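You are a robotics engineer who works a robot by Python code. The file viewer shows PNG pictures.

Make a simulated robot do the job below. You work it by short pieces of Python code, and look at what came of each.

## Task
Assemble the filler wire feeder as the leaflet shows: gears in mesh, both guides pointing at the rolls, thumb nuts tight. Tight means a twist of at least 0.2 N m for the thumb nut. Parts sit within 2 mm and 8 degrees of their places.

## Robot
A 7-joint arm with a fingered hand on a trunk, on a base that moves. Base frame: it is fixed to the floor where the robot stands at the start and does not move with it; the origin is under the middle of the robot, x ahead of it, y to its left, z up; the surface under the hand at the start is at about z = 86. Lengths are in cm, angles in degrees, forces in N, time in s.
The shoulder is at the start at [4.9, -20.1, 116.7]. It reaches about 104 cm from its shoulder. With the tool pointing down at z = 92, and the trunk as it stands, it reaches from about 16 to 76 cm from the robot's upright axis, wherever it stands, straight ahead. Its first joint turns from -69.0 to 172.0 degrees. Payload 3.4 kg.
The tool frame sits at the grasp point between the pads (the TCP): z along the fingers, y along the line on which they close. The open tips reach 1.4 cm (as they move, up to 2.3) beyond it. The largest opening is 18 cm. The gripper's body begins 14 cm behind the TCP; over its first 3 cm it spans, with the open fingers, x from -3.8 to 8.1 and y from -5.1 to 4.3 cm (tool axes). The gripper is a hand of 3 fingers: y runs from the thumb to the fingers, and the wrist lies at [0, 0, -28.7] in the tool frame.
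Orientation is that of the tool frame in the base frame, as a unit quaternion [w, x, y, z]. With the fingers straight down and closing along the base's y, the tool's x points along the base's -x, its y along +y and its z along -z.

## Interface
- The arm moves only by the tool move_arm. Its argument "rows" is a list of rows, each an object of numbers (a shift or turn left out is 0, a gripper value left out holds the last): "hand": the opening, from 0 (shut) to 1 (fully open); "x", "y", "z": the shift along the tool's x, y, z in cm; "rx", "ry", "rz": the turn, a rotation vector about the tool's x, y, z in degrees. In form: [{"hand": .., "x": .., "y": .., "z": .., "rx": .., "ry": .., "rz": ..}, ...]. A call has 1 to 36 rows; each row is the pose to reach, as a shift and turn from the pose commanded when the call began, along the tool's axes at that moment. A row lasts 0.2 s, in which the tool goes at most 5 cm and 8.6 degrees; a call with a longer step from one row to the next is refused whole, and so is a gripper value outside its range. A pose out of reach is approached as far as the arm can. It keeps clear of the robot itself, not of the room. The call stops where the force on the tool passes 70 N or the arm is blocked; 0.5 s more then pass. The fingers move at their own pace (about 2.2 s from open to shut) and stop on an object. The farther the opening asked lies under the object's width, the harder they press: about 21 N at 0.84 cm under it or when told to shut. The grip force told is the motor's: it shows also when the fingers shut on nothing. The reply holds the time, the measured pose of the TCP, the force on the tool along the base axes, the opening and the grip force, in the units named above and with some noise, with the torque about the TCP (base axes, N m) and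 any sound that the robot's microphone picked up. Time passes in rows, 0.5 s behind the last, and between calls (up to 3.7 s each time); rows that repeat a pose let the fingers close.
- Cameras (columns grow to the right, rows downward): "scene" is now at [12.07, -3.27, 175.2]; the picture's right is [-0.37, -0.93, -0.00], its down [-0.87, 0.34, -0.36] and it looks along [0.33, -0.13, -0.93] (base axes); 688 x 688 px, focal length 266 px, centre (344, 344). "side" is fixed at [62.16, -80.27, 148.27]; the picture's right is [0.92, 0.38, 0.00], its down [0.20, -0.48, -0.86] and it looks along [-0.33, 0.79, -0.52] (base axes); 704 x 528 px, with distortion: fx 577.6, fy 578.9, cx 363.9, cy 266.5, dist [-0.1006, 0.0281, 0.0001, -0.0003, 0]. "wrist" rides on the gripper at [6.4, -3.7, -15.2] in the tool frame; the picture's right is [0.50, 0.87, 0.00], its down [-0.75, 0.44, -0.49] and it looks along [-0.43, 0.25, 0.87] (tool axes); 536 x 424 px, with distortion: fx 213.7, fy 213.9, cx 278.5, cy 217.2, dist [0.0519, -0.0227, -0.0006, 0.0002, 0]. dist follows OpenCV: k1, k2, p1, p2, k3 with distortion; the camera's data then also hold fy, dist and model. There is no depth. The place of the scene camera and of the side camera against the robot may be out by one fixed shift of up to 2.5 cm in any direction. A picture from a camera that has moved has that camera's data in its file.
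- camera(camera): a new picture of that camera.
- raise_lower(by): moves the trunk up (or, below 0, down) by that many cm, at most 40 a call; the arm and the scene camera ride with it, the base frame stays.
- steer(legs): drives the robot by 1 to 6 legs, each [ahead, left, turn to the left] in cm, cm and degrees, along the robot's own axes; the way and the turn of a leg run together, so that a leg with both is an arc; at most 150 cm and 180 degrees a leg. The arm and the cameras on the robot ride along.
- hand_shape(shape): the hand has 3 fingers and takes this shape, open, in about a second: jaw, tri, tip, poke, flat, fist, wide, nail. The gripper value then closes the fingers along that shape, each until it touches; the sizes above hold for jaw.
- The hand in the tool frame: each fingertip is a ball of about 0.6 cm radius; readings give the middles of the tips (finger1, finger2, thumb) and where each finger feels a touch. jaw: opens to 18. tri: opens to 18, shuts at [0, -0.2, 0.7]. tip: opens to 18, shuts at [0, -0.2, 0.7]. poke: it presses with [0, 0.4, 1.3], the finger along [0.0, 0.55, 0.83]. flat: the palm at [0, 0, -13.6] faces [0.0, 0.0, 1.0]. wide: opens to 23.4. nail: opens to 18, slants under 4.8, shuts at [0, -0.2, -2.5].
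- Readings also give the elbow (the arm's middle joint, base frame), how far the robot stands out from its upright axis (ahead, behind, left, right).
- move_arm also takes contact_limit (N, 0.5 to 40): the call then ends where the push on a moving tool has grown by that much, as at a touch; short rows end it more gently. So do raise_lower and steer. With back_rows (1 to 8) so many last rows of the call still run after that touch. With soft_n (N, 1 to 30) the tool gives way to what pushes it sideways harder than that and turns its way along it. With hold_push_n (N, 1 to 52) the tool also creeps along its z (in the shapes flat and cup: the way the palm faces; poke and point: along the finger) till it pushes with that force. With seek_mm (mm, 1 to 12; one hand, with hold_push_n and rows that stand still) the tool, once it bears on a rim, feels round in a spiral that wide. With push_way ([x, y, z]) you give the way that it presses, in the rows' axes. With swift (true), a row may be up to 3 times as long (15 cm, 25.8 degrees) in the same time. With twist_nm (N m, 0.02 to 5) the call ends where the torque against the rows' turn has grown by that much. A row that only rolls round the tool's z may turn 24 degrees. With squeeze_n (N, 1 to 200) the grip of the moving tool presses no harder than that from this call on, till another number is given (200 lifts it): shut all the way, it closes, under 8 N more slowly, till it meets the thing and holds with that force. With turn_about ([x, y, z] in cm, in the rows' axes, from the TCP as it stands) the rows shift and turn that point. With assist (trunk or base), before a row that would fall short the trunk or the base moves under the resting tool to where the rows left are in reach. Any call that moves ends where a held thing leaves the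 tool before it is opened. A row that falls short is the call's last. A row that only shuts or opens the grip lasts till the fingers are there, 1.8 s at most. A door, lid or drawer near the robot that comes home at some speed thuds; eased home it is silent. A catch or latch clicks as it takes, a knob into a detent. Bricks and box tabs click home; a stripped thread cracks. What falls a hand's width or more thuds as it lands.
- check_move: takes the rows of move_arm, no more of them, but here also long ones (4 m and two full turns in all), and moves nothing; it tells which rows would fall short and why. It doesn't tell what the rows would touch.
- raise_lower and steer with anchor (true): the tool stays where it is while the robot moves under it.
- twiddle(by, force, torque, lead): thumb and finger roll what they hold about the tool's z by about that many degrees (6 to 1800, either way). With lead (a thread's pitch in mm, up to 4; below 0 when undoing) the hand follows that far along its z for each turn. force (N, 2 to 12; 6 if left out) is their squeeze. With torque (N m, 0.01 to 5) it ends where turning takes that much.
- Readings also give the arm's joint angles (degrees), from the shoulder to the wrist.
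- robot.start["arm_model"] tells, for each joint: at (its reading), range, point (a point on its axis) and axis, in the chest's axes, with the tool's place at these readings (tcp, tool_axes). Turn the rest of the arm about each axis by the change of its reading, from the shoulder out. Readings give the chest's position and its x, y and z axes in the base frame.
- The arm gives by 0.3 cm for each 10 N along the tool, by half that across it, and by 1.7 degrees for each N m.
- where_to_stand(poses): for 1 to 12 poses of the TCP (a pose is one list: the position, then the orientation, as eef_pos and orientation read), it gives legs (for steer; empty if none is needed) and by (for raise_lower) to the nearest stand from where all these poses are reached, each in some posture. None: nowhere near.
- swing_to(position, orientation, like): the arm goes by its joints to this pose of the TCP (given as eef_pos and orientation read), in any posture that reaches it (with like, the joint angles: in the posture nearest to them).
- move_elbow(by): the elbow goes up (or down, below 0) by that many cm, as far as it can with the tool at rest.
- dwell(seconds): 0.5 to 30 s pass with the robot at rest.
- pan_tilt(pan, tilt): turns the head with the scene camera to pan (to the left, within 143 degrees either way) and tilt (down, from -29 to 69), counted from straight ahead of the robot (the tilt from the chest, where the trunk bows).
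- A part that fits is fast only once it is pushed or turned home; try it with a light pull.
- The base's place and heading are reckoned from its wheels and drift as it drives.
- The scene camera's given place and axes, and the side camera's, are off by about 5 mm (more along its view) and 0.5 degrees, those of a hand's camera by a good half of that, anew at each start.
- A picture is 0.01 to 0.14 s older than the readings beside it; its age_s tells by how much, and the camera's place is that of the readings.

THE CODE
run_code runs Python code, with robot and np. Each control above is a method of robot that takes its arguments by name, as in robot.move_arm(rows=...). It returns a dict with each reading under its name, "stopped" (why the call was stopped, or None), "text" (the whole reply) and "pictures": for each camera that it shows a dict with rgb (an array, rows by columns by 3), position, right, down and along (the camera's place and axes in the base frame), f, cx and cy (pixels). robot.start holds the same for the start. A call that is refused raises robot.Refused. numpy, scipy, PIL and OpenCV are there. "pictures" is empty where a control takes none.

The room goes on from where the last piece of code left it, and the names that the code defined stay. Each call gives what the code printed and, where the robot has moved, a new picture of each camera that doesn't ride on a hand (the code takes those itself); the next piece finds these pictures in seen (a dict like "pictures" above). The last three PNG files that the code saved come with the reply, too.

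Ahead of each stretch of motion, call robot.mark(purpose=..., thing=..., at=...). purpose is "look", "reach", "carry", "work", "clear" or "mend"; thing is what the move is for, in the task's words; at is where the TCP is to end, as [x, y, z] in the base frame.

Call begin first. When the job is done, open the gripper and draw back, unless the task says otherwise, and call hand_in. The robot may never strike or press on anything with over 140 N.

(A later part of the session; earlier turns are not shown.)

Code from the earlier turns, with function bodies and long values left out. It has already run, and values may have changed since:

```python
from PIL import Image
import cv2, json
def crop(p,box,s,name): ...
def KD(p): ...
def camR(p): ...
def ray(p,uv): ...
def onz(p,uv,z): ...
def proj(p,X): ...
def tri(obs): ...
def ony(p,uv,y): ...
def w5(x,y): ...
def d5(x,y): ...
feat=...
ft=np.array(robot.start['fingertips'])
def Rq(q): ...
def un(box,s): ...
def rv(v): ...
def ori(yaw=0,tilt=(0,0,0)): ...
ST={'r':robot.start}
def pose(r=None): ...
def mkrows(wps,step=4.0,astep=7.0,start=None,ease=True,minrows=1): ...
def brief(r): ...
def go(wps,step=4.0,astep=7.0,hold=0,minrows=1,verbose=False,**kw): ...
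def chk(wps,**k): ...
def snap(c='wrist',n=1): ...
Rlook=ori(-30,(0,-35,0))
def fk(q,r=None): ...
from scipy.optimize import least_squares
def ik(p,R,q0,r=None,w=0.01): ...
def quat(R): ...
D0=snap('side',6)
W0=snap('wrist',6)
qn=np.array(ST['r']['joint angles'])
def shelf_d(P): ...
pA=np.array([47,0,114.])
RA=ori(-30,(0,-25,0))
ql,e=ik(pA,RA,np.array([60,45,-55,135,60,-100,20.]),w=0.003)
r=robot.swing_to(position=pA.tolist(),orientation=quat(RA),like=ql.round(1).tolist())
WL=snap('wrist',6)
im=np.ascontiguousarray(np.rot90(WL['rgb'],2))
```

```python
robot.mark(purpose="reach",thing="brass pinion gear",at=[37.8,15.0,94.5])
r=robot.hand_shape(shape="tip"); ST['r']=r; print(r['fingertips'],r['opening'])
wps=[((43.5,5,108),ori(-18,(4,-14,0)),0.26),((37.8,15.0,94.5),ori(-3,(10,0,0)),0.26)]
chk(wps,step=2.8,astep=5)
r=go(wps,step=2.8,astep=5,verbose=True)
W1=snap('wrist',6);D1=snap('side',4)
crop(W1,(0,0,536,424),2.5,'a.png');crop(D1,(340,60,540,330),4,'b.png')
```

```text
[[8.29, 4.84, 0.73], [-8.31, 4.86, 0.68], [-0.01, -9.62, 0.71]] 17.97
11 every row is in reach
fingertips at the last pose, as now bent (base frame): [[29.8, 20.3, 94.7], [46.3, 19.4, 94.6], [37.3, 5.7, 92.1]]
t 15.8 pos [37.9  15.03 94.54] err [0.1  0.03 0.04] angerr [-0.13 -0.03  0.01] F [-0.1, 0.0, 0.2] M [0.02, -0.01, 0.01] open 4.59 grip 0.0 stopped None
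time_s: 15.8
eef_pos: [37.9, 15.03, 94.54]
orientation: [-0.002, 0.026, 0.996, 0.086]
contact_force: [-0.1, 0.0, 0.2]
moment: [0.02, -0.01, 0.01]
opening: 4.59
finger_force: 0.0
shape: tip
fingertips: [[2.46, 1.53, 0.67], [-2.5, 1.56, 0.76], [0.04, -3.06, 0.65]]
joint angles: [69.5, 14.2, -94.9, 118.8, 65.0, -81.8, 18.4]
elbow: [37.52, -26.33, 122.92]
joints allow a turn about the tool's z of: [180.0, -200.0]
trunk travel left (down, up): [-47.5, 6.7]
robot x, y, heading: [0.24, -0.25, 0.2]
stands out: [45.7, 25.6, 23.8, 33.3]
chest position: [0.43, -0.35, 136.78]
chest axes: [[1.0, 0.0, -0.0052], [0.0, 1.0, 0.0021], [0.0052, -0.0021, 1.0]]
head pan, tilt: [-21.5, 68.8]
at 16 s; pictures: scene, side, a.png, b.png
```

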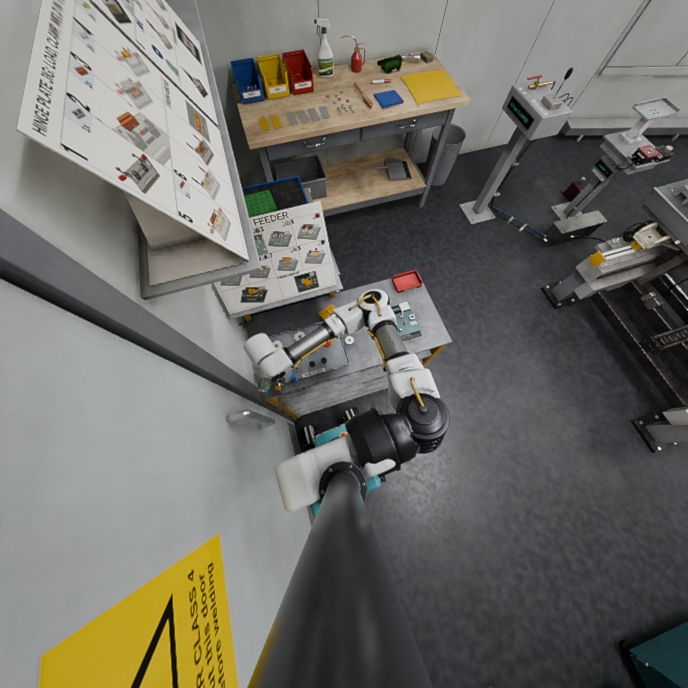

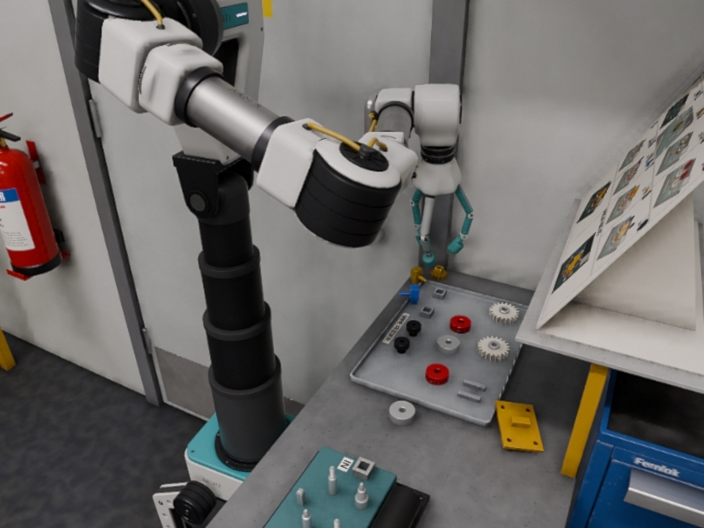

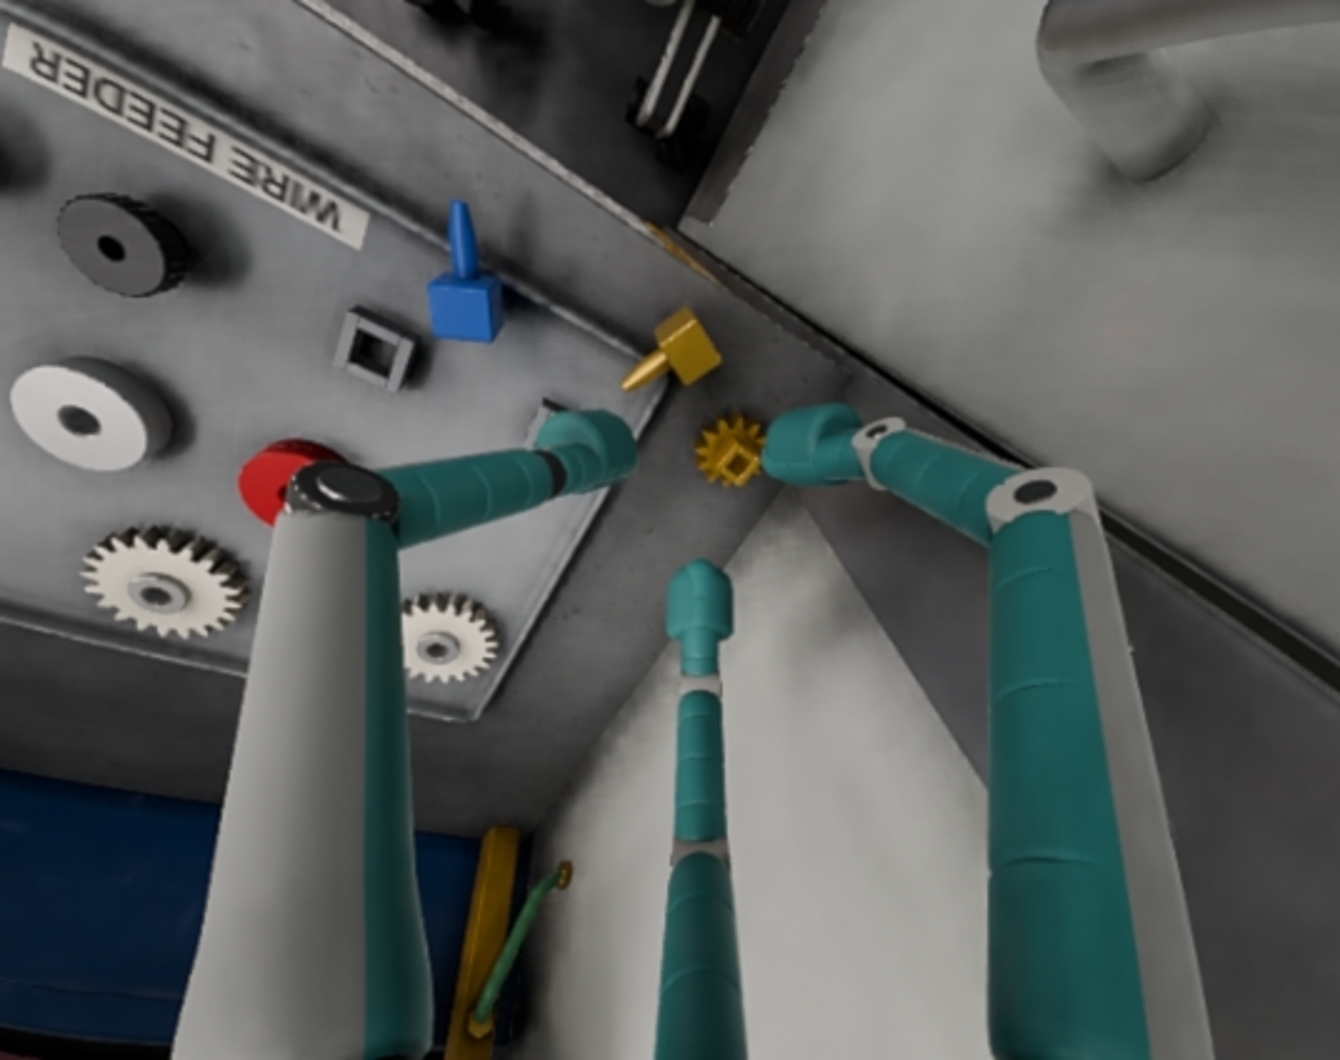

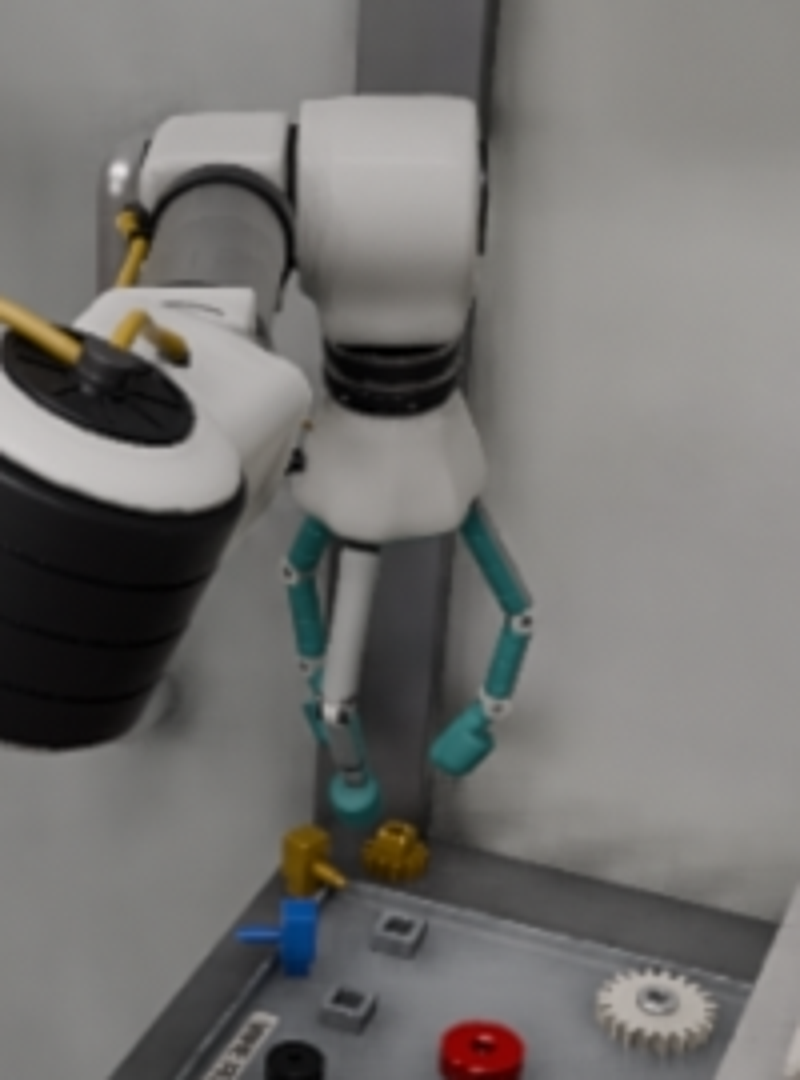

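```python
def enh(p,box,s,name,gamma=0.7,pts=None,lines=None):
    rgb=p['rgb'] if isinstance(p,dict) else p
    a=rgb[box[1]:box[3],box[0]:box[2]].astype(np.float32)
    a=cv2.resize(a,None,fx=s,fy=s,interpolation=cv2.INTER_LANCZOS4)
    lo,hi=np.percentile(a,0.1),np.percentile(a,99.9)
    a=(np.clip((a-lo)/(hi-lo),0,1)**gamma*255).astype(np.uint8).copy()
    tr=lambda u:((np.array(u)-box[:2]+.5)*s-.5)
    if pts is not None:
        for u in np.atleast_2d(pts): cv2.drawMarker(a,tuple(np.round(tr(u)).astype(int)),(0,255,0),cv2.MARKER_CROSS,9,1)
    for L in (lines or []):
        cv2.polylines(a,[np.round(tr(L)*16).astype(np.int32)],False,(0,255,255),1,cv2.LINE_AA,4)
    if name: Image.fromarray(a).save(name)
    return a
enh(W1,(240,115,350,215),10,'a.png');enh(D1,(395,255,465,320),14,'b.png');enh(W1,(0,65,215,265),5,'c.png')
```

```text
at 16 s; pictures: a.png, b.png, c.png
```

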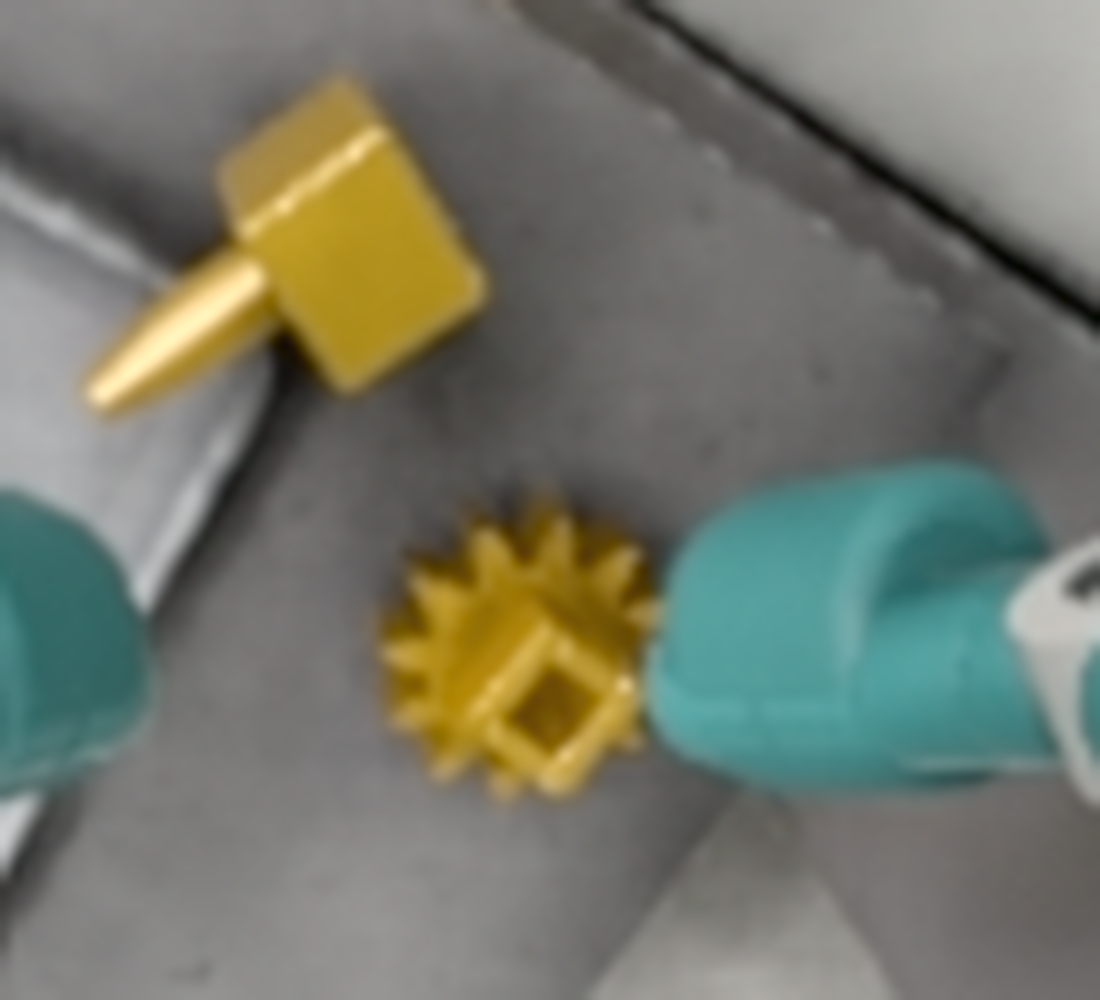

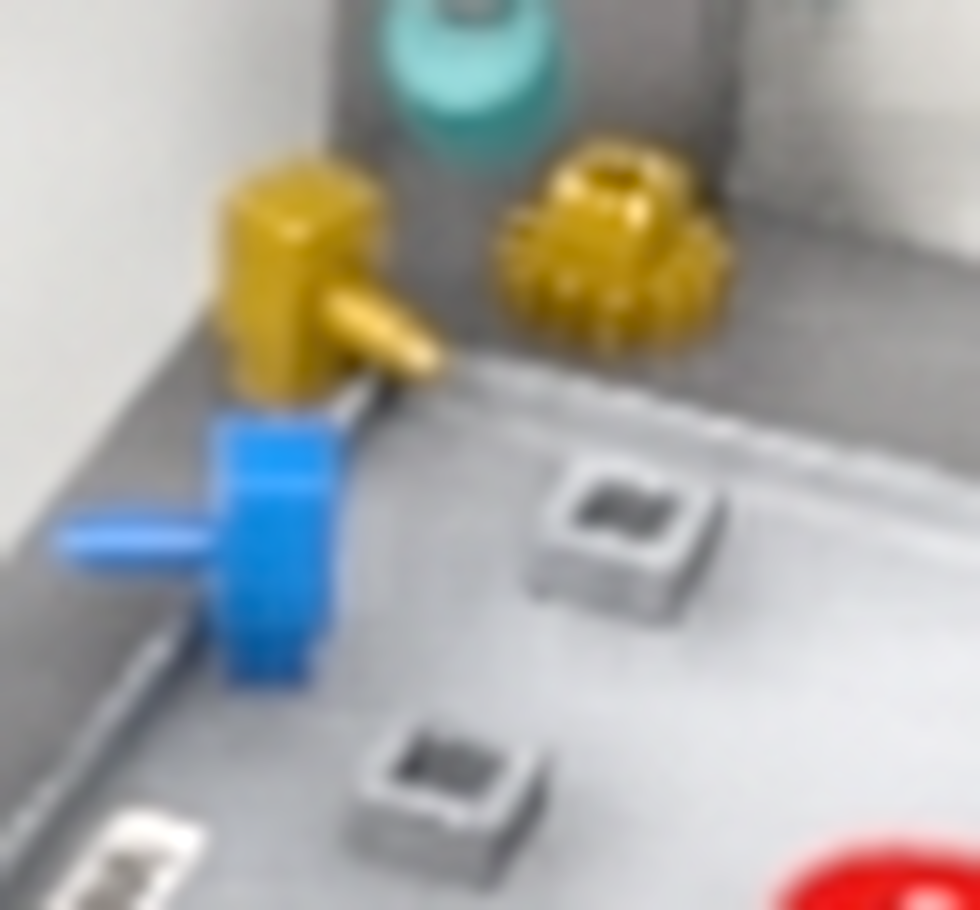

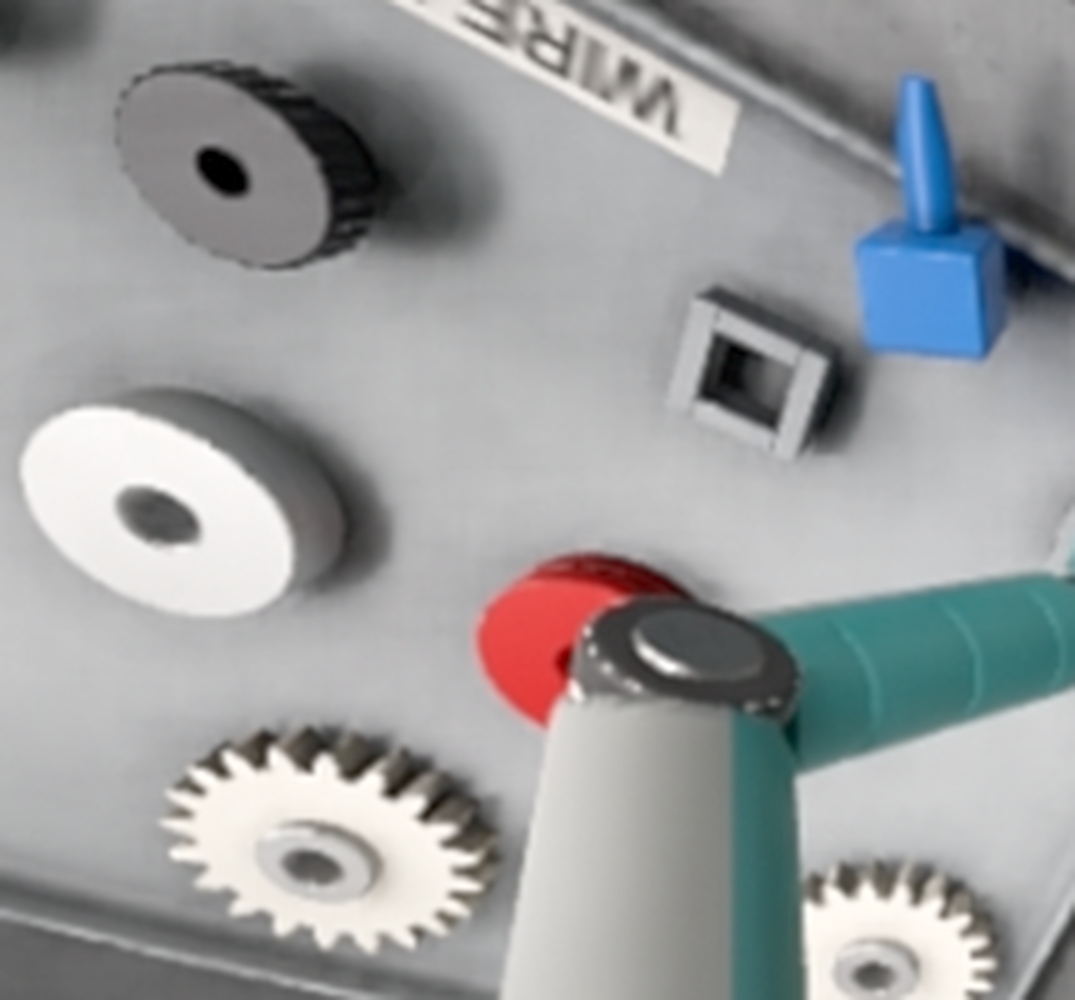

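```python
def blob(p,uv,rad,dark=True,s=8):
    g=p['rgb'].astype(np.float32).mean(2); uv=np.array(uv,float)
    for it in range(3):
        n=int(rad*s); xs=uv[0]+np.arange(-n,n+1)/s; ys=uv[1]+np.arange(-n,n+1)/s
        X,Y=np.meshgrid(xs,ys); I=cv2.remap(g,X.astype(np.float32),Y.astype(np.float32),cv2.INTER_CUBIC)
        if not dark: I=-I
        rr=np.hypot(X-uv[0],Y-uv[1]); bg=np.median(I[(rr>rad*0.85)&(rr<=rad)]); mn=np.percentile(I[rr<rad*.7],5)
        m=(I<(bg*0.55+mn*0.45))&(rr<rad)
        nl,lab=cv2.connectedComponents(m.astype(np.uint8))
        if nl<2: return uv
        k=min(range(1,nl),key=lambda k:rr[lab==k].min()-1e-4*(lab==k).sum()); m=lab==k
        uv=np.array([X[m].mean(),Y[m].mean()])
    return uv
X0={'gear1':(53.39,-1.34,87.16),'gear2':(53.09,9.69,87.24),'red1':(46.42,-11.46,87.19),'red2':(46.56,2.91,87.1),'roll_in':(46.11,-3.36,87.1),'roll_out':(43.97,-21.22,86.9),'nut1':(38.94,-7.15,87.66),'nut2':(39.36,-2.21,87.93),
'h1':(57.69,-15.69,87.44),'h2':(61.24,-14.36,86.85),'h3':(63.28,-19.94,86.43),'h4':(59.74,-21.3,86.92)}
views={'W0':W0,'WL':WL,'W1':W1,'D0':D0}
OBS=[];tiles=[]
for vn,p in views.items():
    row=[]
    for k,X in X0.items():
        u=proj(p,X)[0]; H,Wd=p['rgb'].shape[:2]
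        ok=6<u[0]<Wd-6 and 6<u[1]<H-6 and (np.array(X)-p['position'])@p['along']>5
        t=np.zeros((104,104,3),np.uint8)
        if ok:
            dist=(np.array(X)-p['position'])@p['along']; rad=max(3.0,(0.72 if k[0]!='h' else 0.55)*p['f']/dist)
            u2=blob(p,u,rad); x,y=int(round(u2[0])),int(round(u2[1]))
            if 13<=x<Wd-13 and 13<=y<H-13:
                t=enh(p,(x-13,y-13,x+13,y+13),4,None,pts=u2); OBS.append((vn,k,u2))
        cv2.putText(t,k,(2,12),0,0.45,(255,255,0),1); row.append(t)
    tiles.append(np.hstack(row))
Image.fromarray(np.vstack(tiles)).save('a.png')
```

```text
at 16 s; pictures: a.png
```

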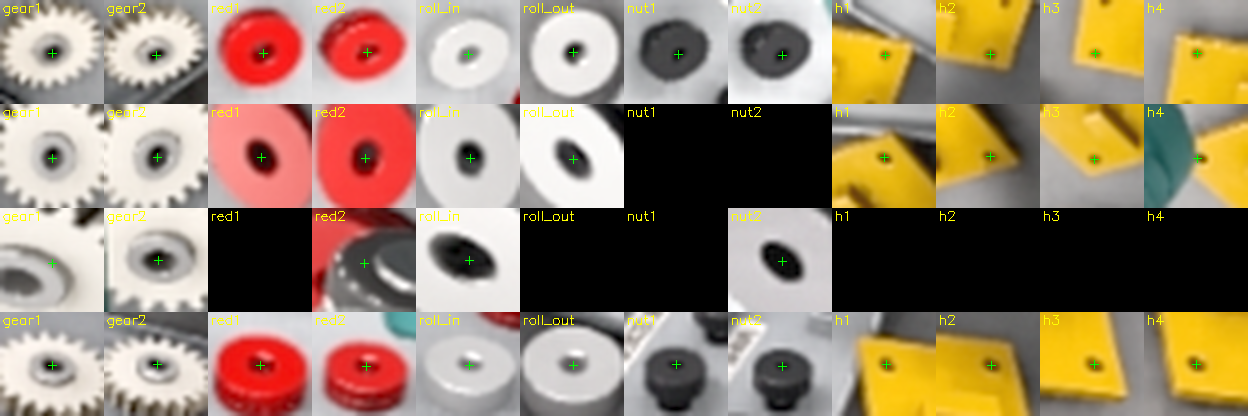

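```python
bad={('W1','gear1'),('W1','red2'),('WL','h4'),('W1','roll_in'),('D0','red1'),('D0','red2'),('D0','roll_in'),('D0','roll_out')}
OBS=[o for o in OBS if (o[0],o[1]) not in bad]
a=un((240,115),10);b=un((395,255),14);c=un((0,65),5);d=un((340,250),5)
views['D1']=D1
OBS+=[('W1','gear1',c(311,867)),('W1','roll_in',c(159,515)),('D0','red1',d(487,606)),('D0','red2',d(603,358)),('D0','roll_in',d(543,457)),('D0','roll_out',d(311,797)),
('W1','pin',a(551,711)),('D1','pin',b(618,180)),('W1','brassT',a(363,259)),('D1','brassT',b(304,194)),('W1','blueT',c(924,304)),('D1','blueT',b(279,450)),('W1','hold',c(743,381)),('D1','hold',b(446,767)),
('W1','brassN',a(97,402)),('D1','brassN',b(437,361)),('W1','blueN',c(918,78)),('D1','blueN',b(55,540))]
for k,(u,v) in feat.items():
    OBS+=[('W0',k,w5(*u)),('D0',k,d5(*v))]
CAL={'wrist':np.zeros(6),'side':np.zeros(6),'scene':np.zeros(6)}
def cal(p,x=None):
    x=CAL[p['cam']] if x is None else x
    q=dict(p); R=camR(p); q['position']=np.array(p['position'])+R@x[:3]; R=R@rv(x[3:])
    q['right'],q['down'],q['along']=R[:,0],R[:,1],R[:,2]; return q
XP={}
def BA(show=True,extra=None):
    names=sorted({o[1] for o in OBS if sum(1 for o2 in OBS if o2[1]==o[1])>1}); obs=[o for o in OBS if o[1] in names]
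    X=np.array([tri([(cal(views[v]),u) for v,k2,u in obs if k2==k])[0] for k in names]); vs=sorted({o[0] for o in obs}); wv=[v for v in vs if views[v]['cam']=='wrist']
    idx={v:[i for i,o in enumerate(obs) if o[0]==v] for v in vs}; ki=np.array([names.index(o[1]) for o in obs]); U=np.array([o[2] for o in obs],float)
    def f(z,ret=False):
        cw,cs=z[:6],z[6:12]; dv=z[12:12+6*len(wv)].reshape(-1,6); Xs=z[12+6*len(wv):].reshape(-1,3); res=np.zeros((len(obs),2))
        for v in vs:
            p=views[v]; q=cal(p,cw+dv[wv.index(v)] if p['cam']=='wrist' else cs); res[idx[v]]=proj(q,Xs[ki[idx[v]]])-U[idx[v]]
        if ret: return res
        ex=extra(cw,dict(zip(names,Xs))) if extra else []
        return np.r_[res.ravel()/0.3,cw[:3]/0.3,cw[3:]/0.3,cs[:3]/1.0,cs[3:]/0.5,(dv[:,:3]/0.03).ravel(),(dv[:,3:]/0.06).ravel(),ex]
    s=least_squares(f,np.r_[CAL['wrist'],CAL['side'],np.zeros(6*len(wv)),X.ravel()],loss='soft_l1')
    z=s.x; CAL['wrist']=z[:6];CAL['side']=z[6:12]; XP.update(dict(zip(names,z[12+6*len(wv):].reshape(-1,3))))
    res=f(z,True); sd=np.sqrt(np.diag(np.linalg.pinv(s.jac.T@s.jac)))
    print('wrist',z[:6],'sd',sd[:6],'side',z[6:12],'rms',np.sqrt((res**2).mean()))
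    for o,e in zip(obs,res):
        if np.hypot(*e)>0.8: print('  big',o[0],o[1],e)
    if show:
        for k in names: print(k,XP[k])
BA()
```

```text
wrist [ 0.03 -0.04  0.06  0.06 -0.19 -0.12] sd [0.2  0.22 0.19 0.19 0.12 0.13] side [-0.07 -0.42 -0.61 -0.05  0.1  -0.08] rms 0.14913194549711611
BL_bot [ 45.54 -40.61  89.73]
BL_top [ 45.5  -40.55  93.56]
BR_top [ 45.1  -46.53  94.41]
FL_bot [ 41.64 -40.35  89.89]
FL_top [ 41.63 -40.26  94.27]
FR_top [ 41.16 -46.26  93.54]
IN [ 43.86 -36.04  91.03]
blueN [33.88  5.7  88.43]
blueT [36.57  6.73 89.93]
brassN [37.06 12.42 88.1 ]
brassT [34.56 13.82 89.45]
corner_BL [ 47.88 -34.89  89.68]
corner_FL [ 37.27 -34.01  89.49]
gear1 [53.52 -1.68 87.71]
gear2 [53.17  9.26 87.71]
h1 [ 57.75 -15.76  87.62]
h2 [ 61.38 -14.35  87.  ]
h3 [ 63.41 -20.01  86.58]
h4 [ 59.82 -21.35  87.13]
hold [39.88  4.   87.44]
nut1 [39.08 -7.67 88.44]
nut2 [39.45 -2.55 88.51]
pin [38.09 18.15 88.11]
red1 [ 46.51 -11.78  87.67]
red2 [46.62  2.51 87.66]
roll_in [46.14 -3.95 87.68]
roll_out [ 44.01 -21.52  87.32]
screw [ 51.25 -34.86  86.82]
sq_top [ 38.75 -43.09  92.09]
at 16 s; pictures: none, as the robot has not moved
```

```python
w=cal(W1); zt=XP['pin'][2]
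C=np.array([onz(w,a(*u),zt) for u in [(549,626),(638,690),(557,802),(468,716)]]); print(C, C.mean(0))
E=np.roll(C,-1,0)-C; print(np.linalg.norm(E,axis=1),np.degrees(np.arctan2(E[:,1],E[:,0]))%90)
tp=[(480,528),(560,512),(636,548),(410,580),(385,655),(392,722),(437,780),(503,800),(642,748)]
for z in (86.9,87.1,87.3):
    T_=np.array([onz(w,a(*u),z) for u in tp]); A=np.c_[2*T_[:,:2],np.ones(len(T_))]; s=np.linalg.lstsq(A,(T_[:,:2]**2).sum(1),rcond=None)[0]
    print(z,s[:2],np.sqrt(s[2]+s[0]**2+s[1]**2),(np.degrees(np.arctan2(T_[:,1]-s[1],T_[:,0]-s[0]))%30).round())
for u in [(735,795),(590,995),(1005,355),(930,298),(580,60)]: print('wall/table',onz(w,a(*u),86.1))
for u in [(540/2.5,820/2.5),(797/2.5,490/2.5),(650/2.5,228/2.5)]: print(onz(w,u,86.1))
print('tray corner',onz(w,a(272,370),86.9),onz(w,a(130,630),86.9),onz(w,a(5,860),86.9))
for nm,us in dict(brass=[a(378,128),a(490,290),a(348,395),a(242,235)],blue=[c(857,256),c(975,262),c(987,358),c(865,347)]).items():
    C=np.array([onz(w,u,XP[nm+'T'][2]) for u in us]);E=np.roll(C,-1,0)-C; print(nm,C.mean(0),np.linalg.norm(E,axis=1),np.degrees(np.arctan2(E[:,1],E[:,0]))%90)
# finger knuckles
e=un((340,60),4); f_=un((0,0),2.5); p,R=pose()
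for nm,u,v in [('f2 mid',(520,622),(699,850)),('f2 dist',(497,707),(699,683)),('f2 cap end',(436,760),(699,562)),('th mid',(338,712),(343,500))]:
    X,er=tri([(cal(D1),e(*u)),(w,f_(*v))]); x=R.T@(X-p); print(nm,x,np.hypot(*x[:2]).round(2),er)
```

```text
[[37.25 17.63 88.11]
 [37.5  18.91 88.11]
 [39.03 18.76 88.11]
 [38.51 17.33 88.11]] [38.07 18.16 88.11]
[1.3  1.54 1.53 1.3 ] [79.08 84.61 69.98 76.54]
86.9 [38.06 18.19] 1.7442111331354841 [19. 20. 17. 20. 20. 18. 19. 18. 17.]
87.1 [38.   18.11] 1.728272040238963 [19. 20. 17. 20. 20. 18. 19. 18. 17.]
87.3 [37.94 18.02] 1.7123329473430693 [19. 20. 17. 20. 20. 18. 19. 18. 17.]
wall/table [38.81 21.73 86.1 ]
wall/table [42.06 21.52 86.1 ]
wall/table [32.97 21.59 86.1 ]
wall/table [32.83 20.44 86.1 ]
wall/table [32.48 15.74 86.1 ]
[69.04 19.73 86.1 ]
[38.76 22.57 86.1 ]
[31.92 11.37 86.1 ]
tray corner [36.34 14.08 86.9 ] [39.52 13.88 86.9 ] [42.68 13.7  86.9 ]
brass [34.58 13.86 89.45] [1.71 1.56 1.69 1.45] [63.71 61.54 60.06 62.09]
blue [36.63  6.71 89.93] [1.68 1.4  1.8  1.31] [24.01 22.38 20.87 16.95]
f2 mid [-5.51  3.2  -6.69] 6.37 [0.05839157012510726, 0.05839157012510601]
f2 dist [-4.74  2.77 -1.73] 5.49 [0.003353762431404459, 0.003353762431402792]
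f2 cap end [-2.22  1.31  1.17] 2.57 [0.036965755495464374, 0.03696575549545546]
th mid [ 0.   -6.78 -6.93] 6.78 [0.16440768652729829, 0.16440768652729576]
at 16 s; pictures: none, as the robot has not moved
```

```python
def sq(c,h,yaw,z,hy=None):
    hy=hy or h; R=rv([0,0,yaw]); return np.array([np.r_[c[:2],z]+R@[sx*h,sy*hy,0] for sx,sy in [(1,1),(-1,1),(-1,-1),(1,-1),(1,1)]])
def circ(c,r,z=None,n=48,R=np.eye(3)):
    t=np.linspace(0,2*np.pi,n+1); c=np.array(c,float).copy()
    if z is not None: c[2]=z
    return c+np.c_[r*np.cos(t),r*np.sin(t),0*t]@R.T
A1=enh(W0,(180,34,212,66),20,None); A2=enh(D0,(284,480,316,512),20,None)
Image.fromarray(np.hstack([A1,A2])).save('a.png')
enh(D1,(410,215,480,275),14,'b.png')
for k in ('FL_top','BL_top'): pass
print(np.degrees(np.arctan2(*(XP['BL_top']-XP['FL_top'])[1::-1])),np.degrees(np.arctan2(*(XP['BR_top']-XP['FR_top'])[1::-1])),np.degrees(np.arctan2(*(XP['FL_top']-XP['FR_top'])[1::-1]))-90,np.degrees(np.arctan2(*(XP['corner_BL']-XP['corner_FL'])[1::-1])))
```

```text
-4.275757704679362 -3.9492632878319056 -4.480210131090487 -4.724641645984269
at 16 s; pictures: a.png, b.png
```

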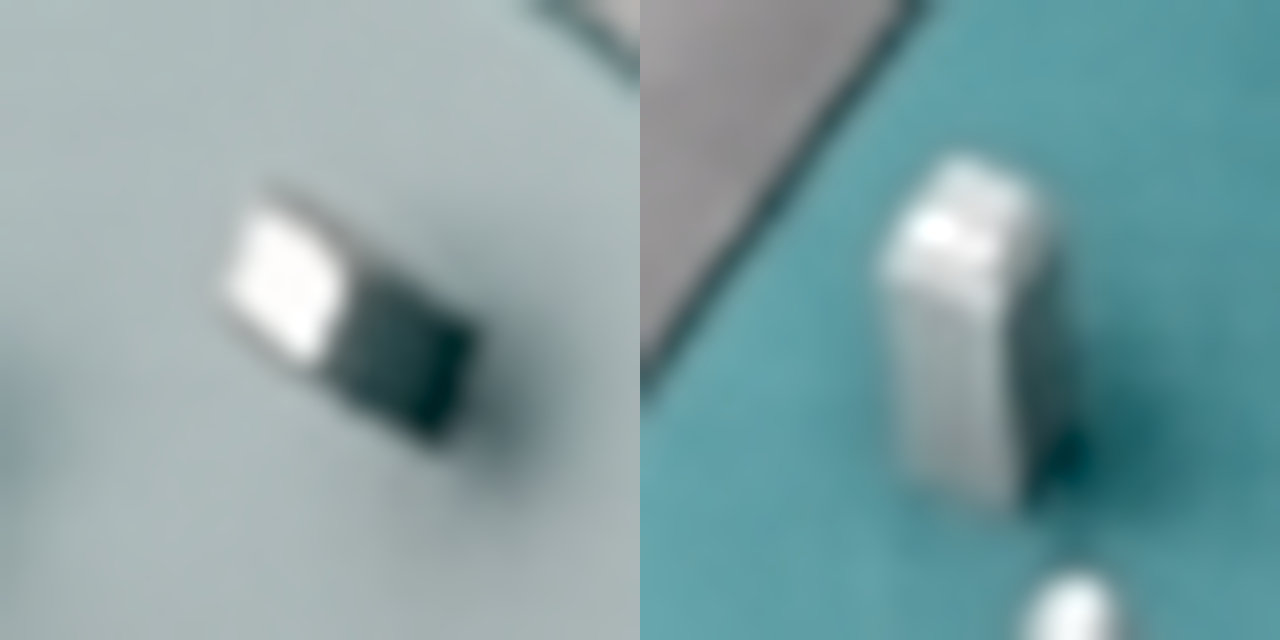

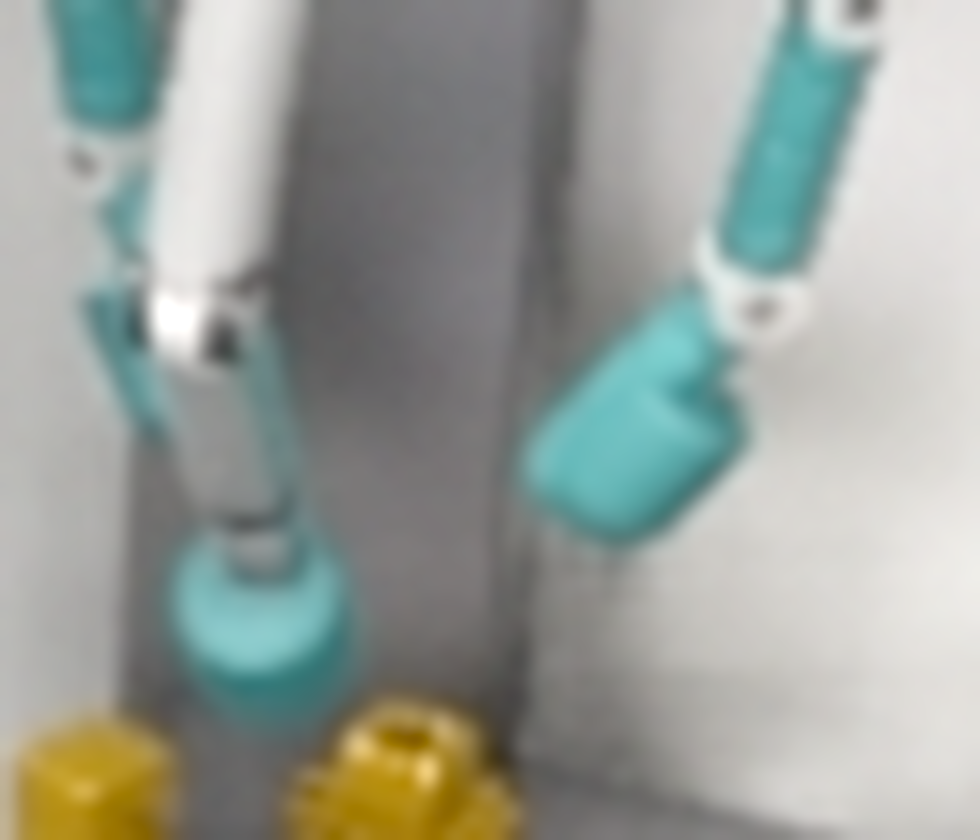

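```python
PIN=np.array([38.05,18.15,87.9]); Rg=ori(-3,(8,0,0))
def tcp_for(c,R,off=(0,-0.05,0.7)): return np.array(c,float)-R@np.array(off)
pg=tcp_for(PIN,Rg); print(pg)
robot.mark(purpose="reach",thing="brass pinion gear",at=pg.round(1).tolist())
r=go([(pg-Rg[:,2]*3.6+[0,-0.4,0],Rg,0.15),(pg-Rg[:,2]*1.8,Rg,0.15)],step=1.2,contact_limit=4)
print(r['fingertips'])
W2=snap('wrist',6);D2=snap('side',4)
enh(W2,(200,130,360,270),7,'a.png',pts=proj(cal(W2),[XP['pin']]+list(pose()[0]+np.array(r['fingertips'])@pose()[1].T)));enh(D2,(395,215,485,305),11,'b.png')
```

```text
[38.05 18.1  88.6 ]
t 18.4 pos [38.18 18.01 90.37] err [ 0.13  0.16 -0.01] angerr [ 0.14 -0.12  0.23] F [0.1, -0.1, 0.7] M [-0.01, 0.0, 0.01] open 2.68 grip 0.2 stopped None
[[1.79, 1.04, 0.83], [-1.75, 1.0, 0.65], [0.03, -1.97, 0.77]]
at 18 s; pictures: scene, side, a.png, b.png
```

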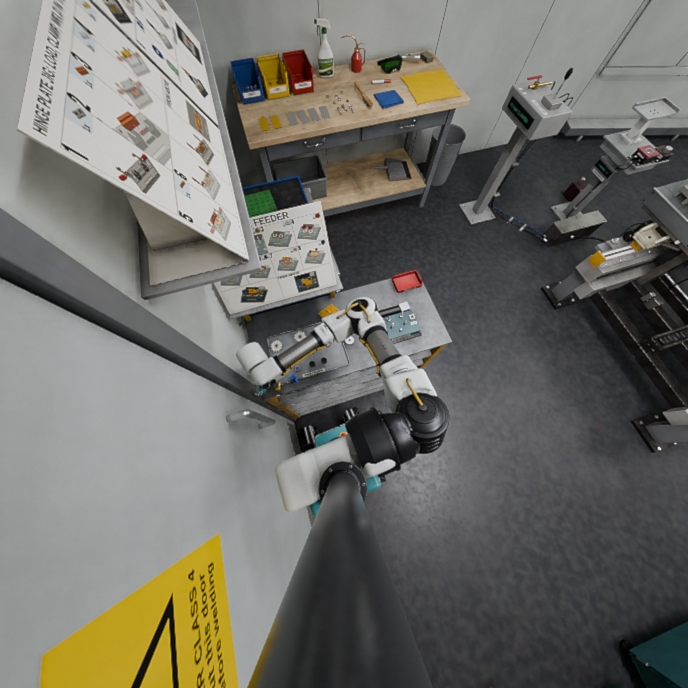

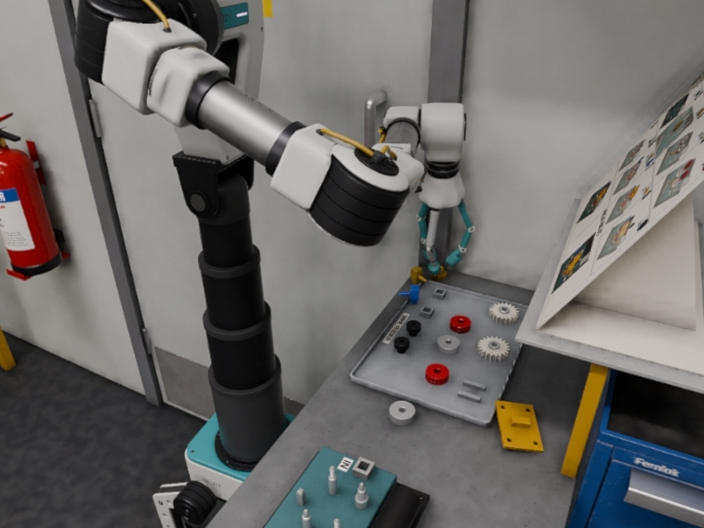

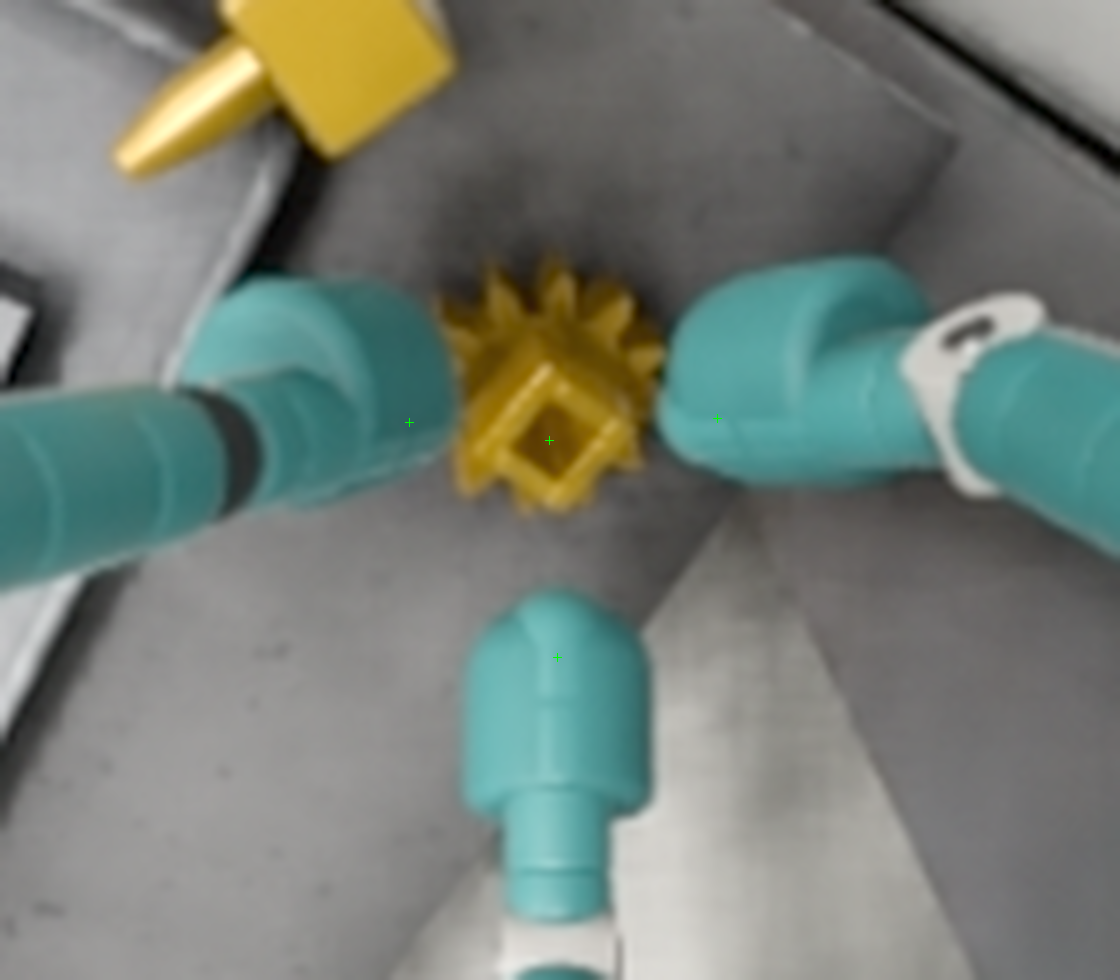

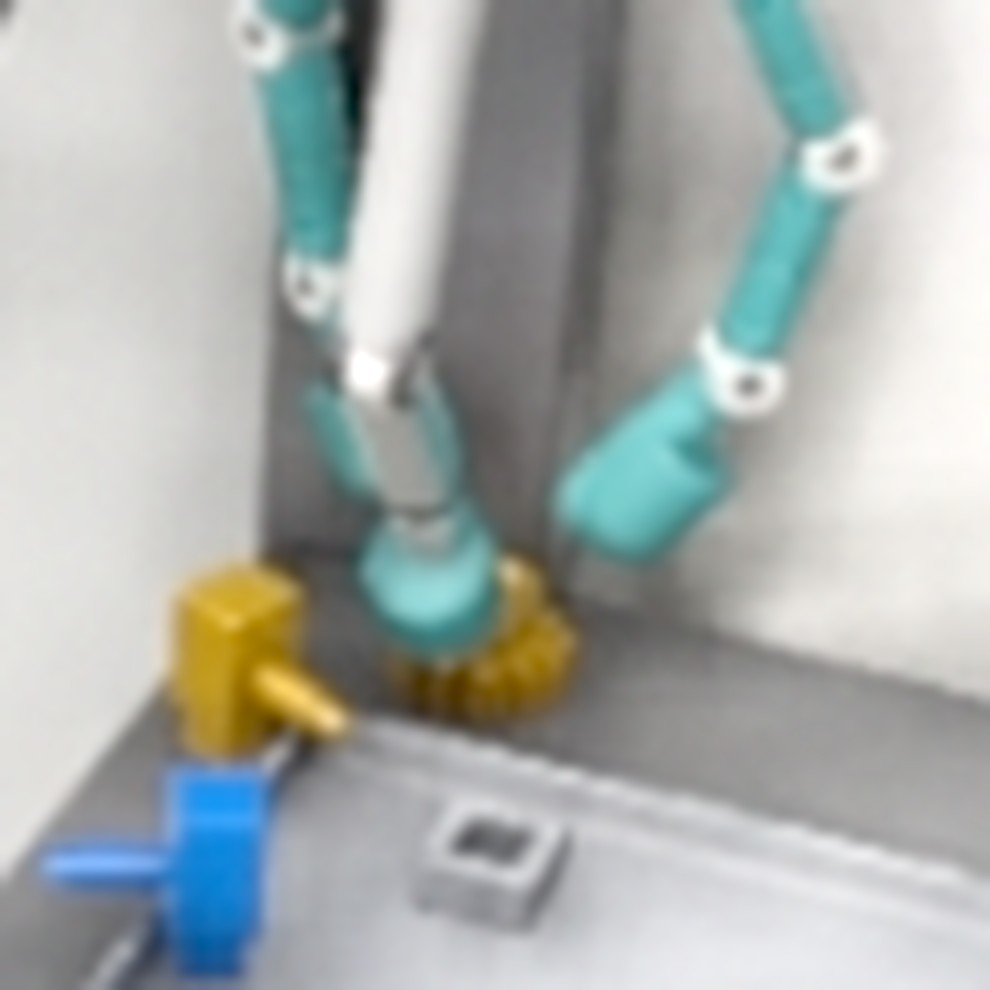

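```python
def sync(): ST['cmd']=pose()
sync()
r=go([(pg,Rg)],step=0.3,contact_limit=2.5,hold=2,verbose=True)
W3=snap('wrist',4);D3=snap('side',4)
enh(W3,(200,130,360,270),7,'a.png',pts=proj(cal(W3),[XP['pin']]+list(pose()[0]+np.array(r['fingertips'])@pose()[1].T)));enh(D3,(395,215,485,305),11,'b.png')
```

```text
t 20.4 pos [37.9  17.96 88.59] err [-0.15 -0.14 -0.01] angerr [-0.19  0.15 -0.09] F [0.1, 0.5, -0.1] M [-0.01, -0.01, 0.01] open 2.68 grip 0.0 stopped None
time_s: 20.4
eef_pos: [37.9, 17.96, 88.59]
orientation: [-0.003, 0.027, 0.997, 0.068]
contact_force: [0.1, 0.5, -0.1]
mean force: [0.05, 0.28, -0.05]
moment: [-0.01, -0.01, 0.01]
opening: 2.68
finger_force: 0.0
shape: tip
fingertips: [[1.79, 1.04, 0.83], [-1.75, 1.0, 0.65], [0.03, -1.97, 0.77]]
joint angles: [65.6, 8.2, -99.0, 109.5, 60.9, -79.5, 17.4]
elbow: [37.0, -22.71, 120.25]
joints allow a turn about the tool's z of: [200.0, -200.0]
trunk travel left (down, up): [-47.5, 6.7]
robot x, y, heading: [0.24, -0.25, 0.2]
stands out: [45.0, 25.6, 23.8, 29.4]
chest position: [0.5, -0.29, 136.71]
chest axes: [[1.0, 0.0, -0.0052], [0.0, 1.0, 0.0017], [0.0052, -0.0017, 1.0]]
head pan, tilt: [-21.5, 68.8]
at 20 s; pictures: scene, side, a.png, b.png
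```

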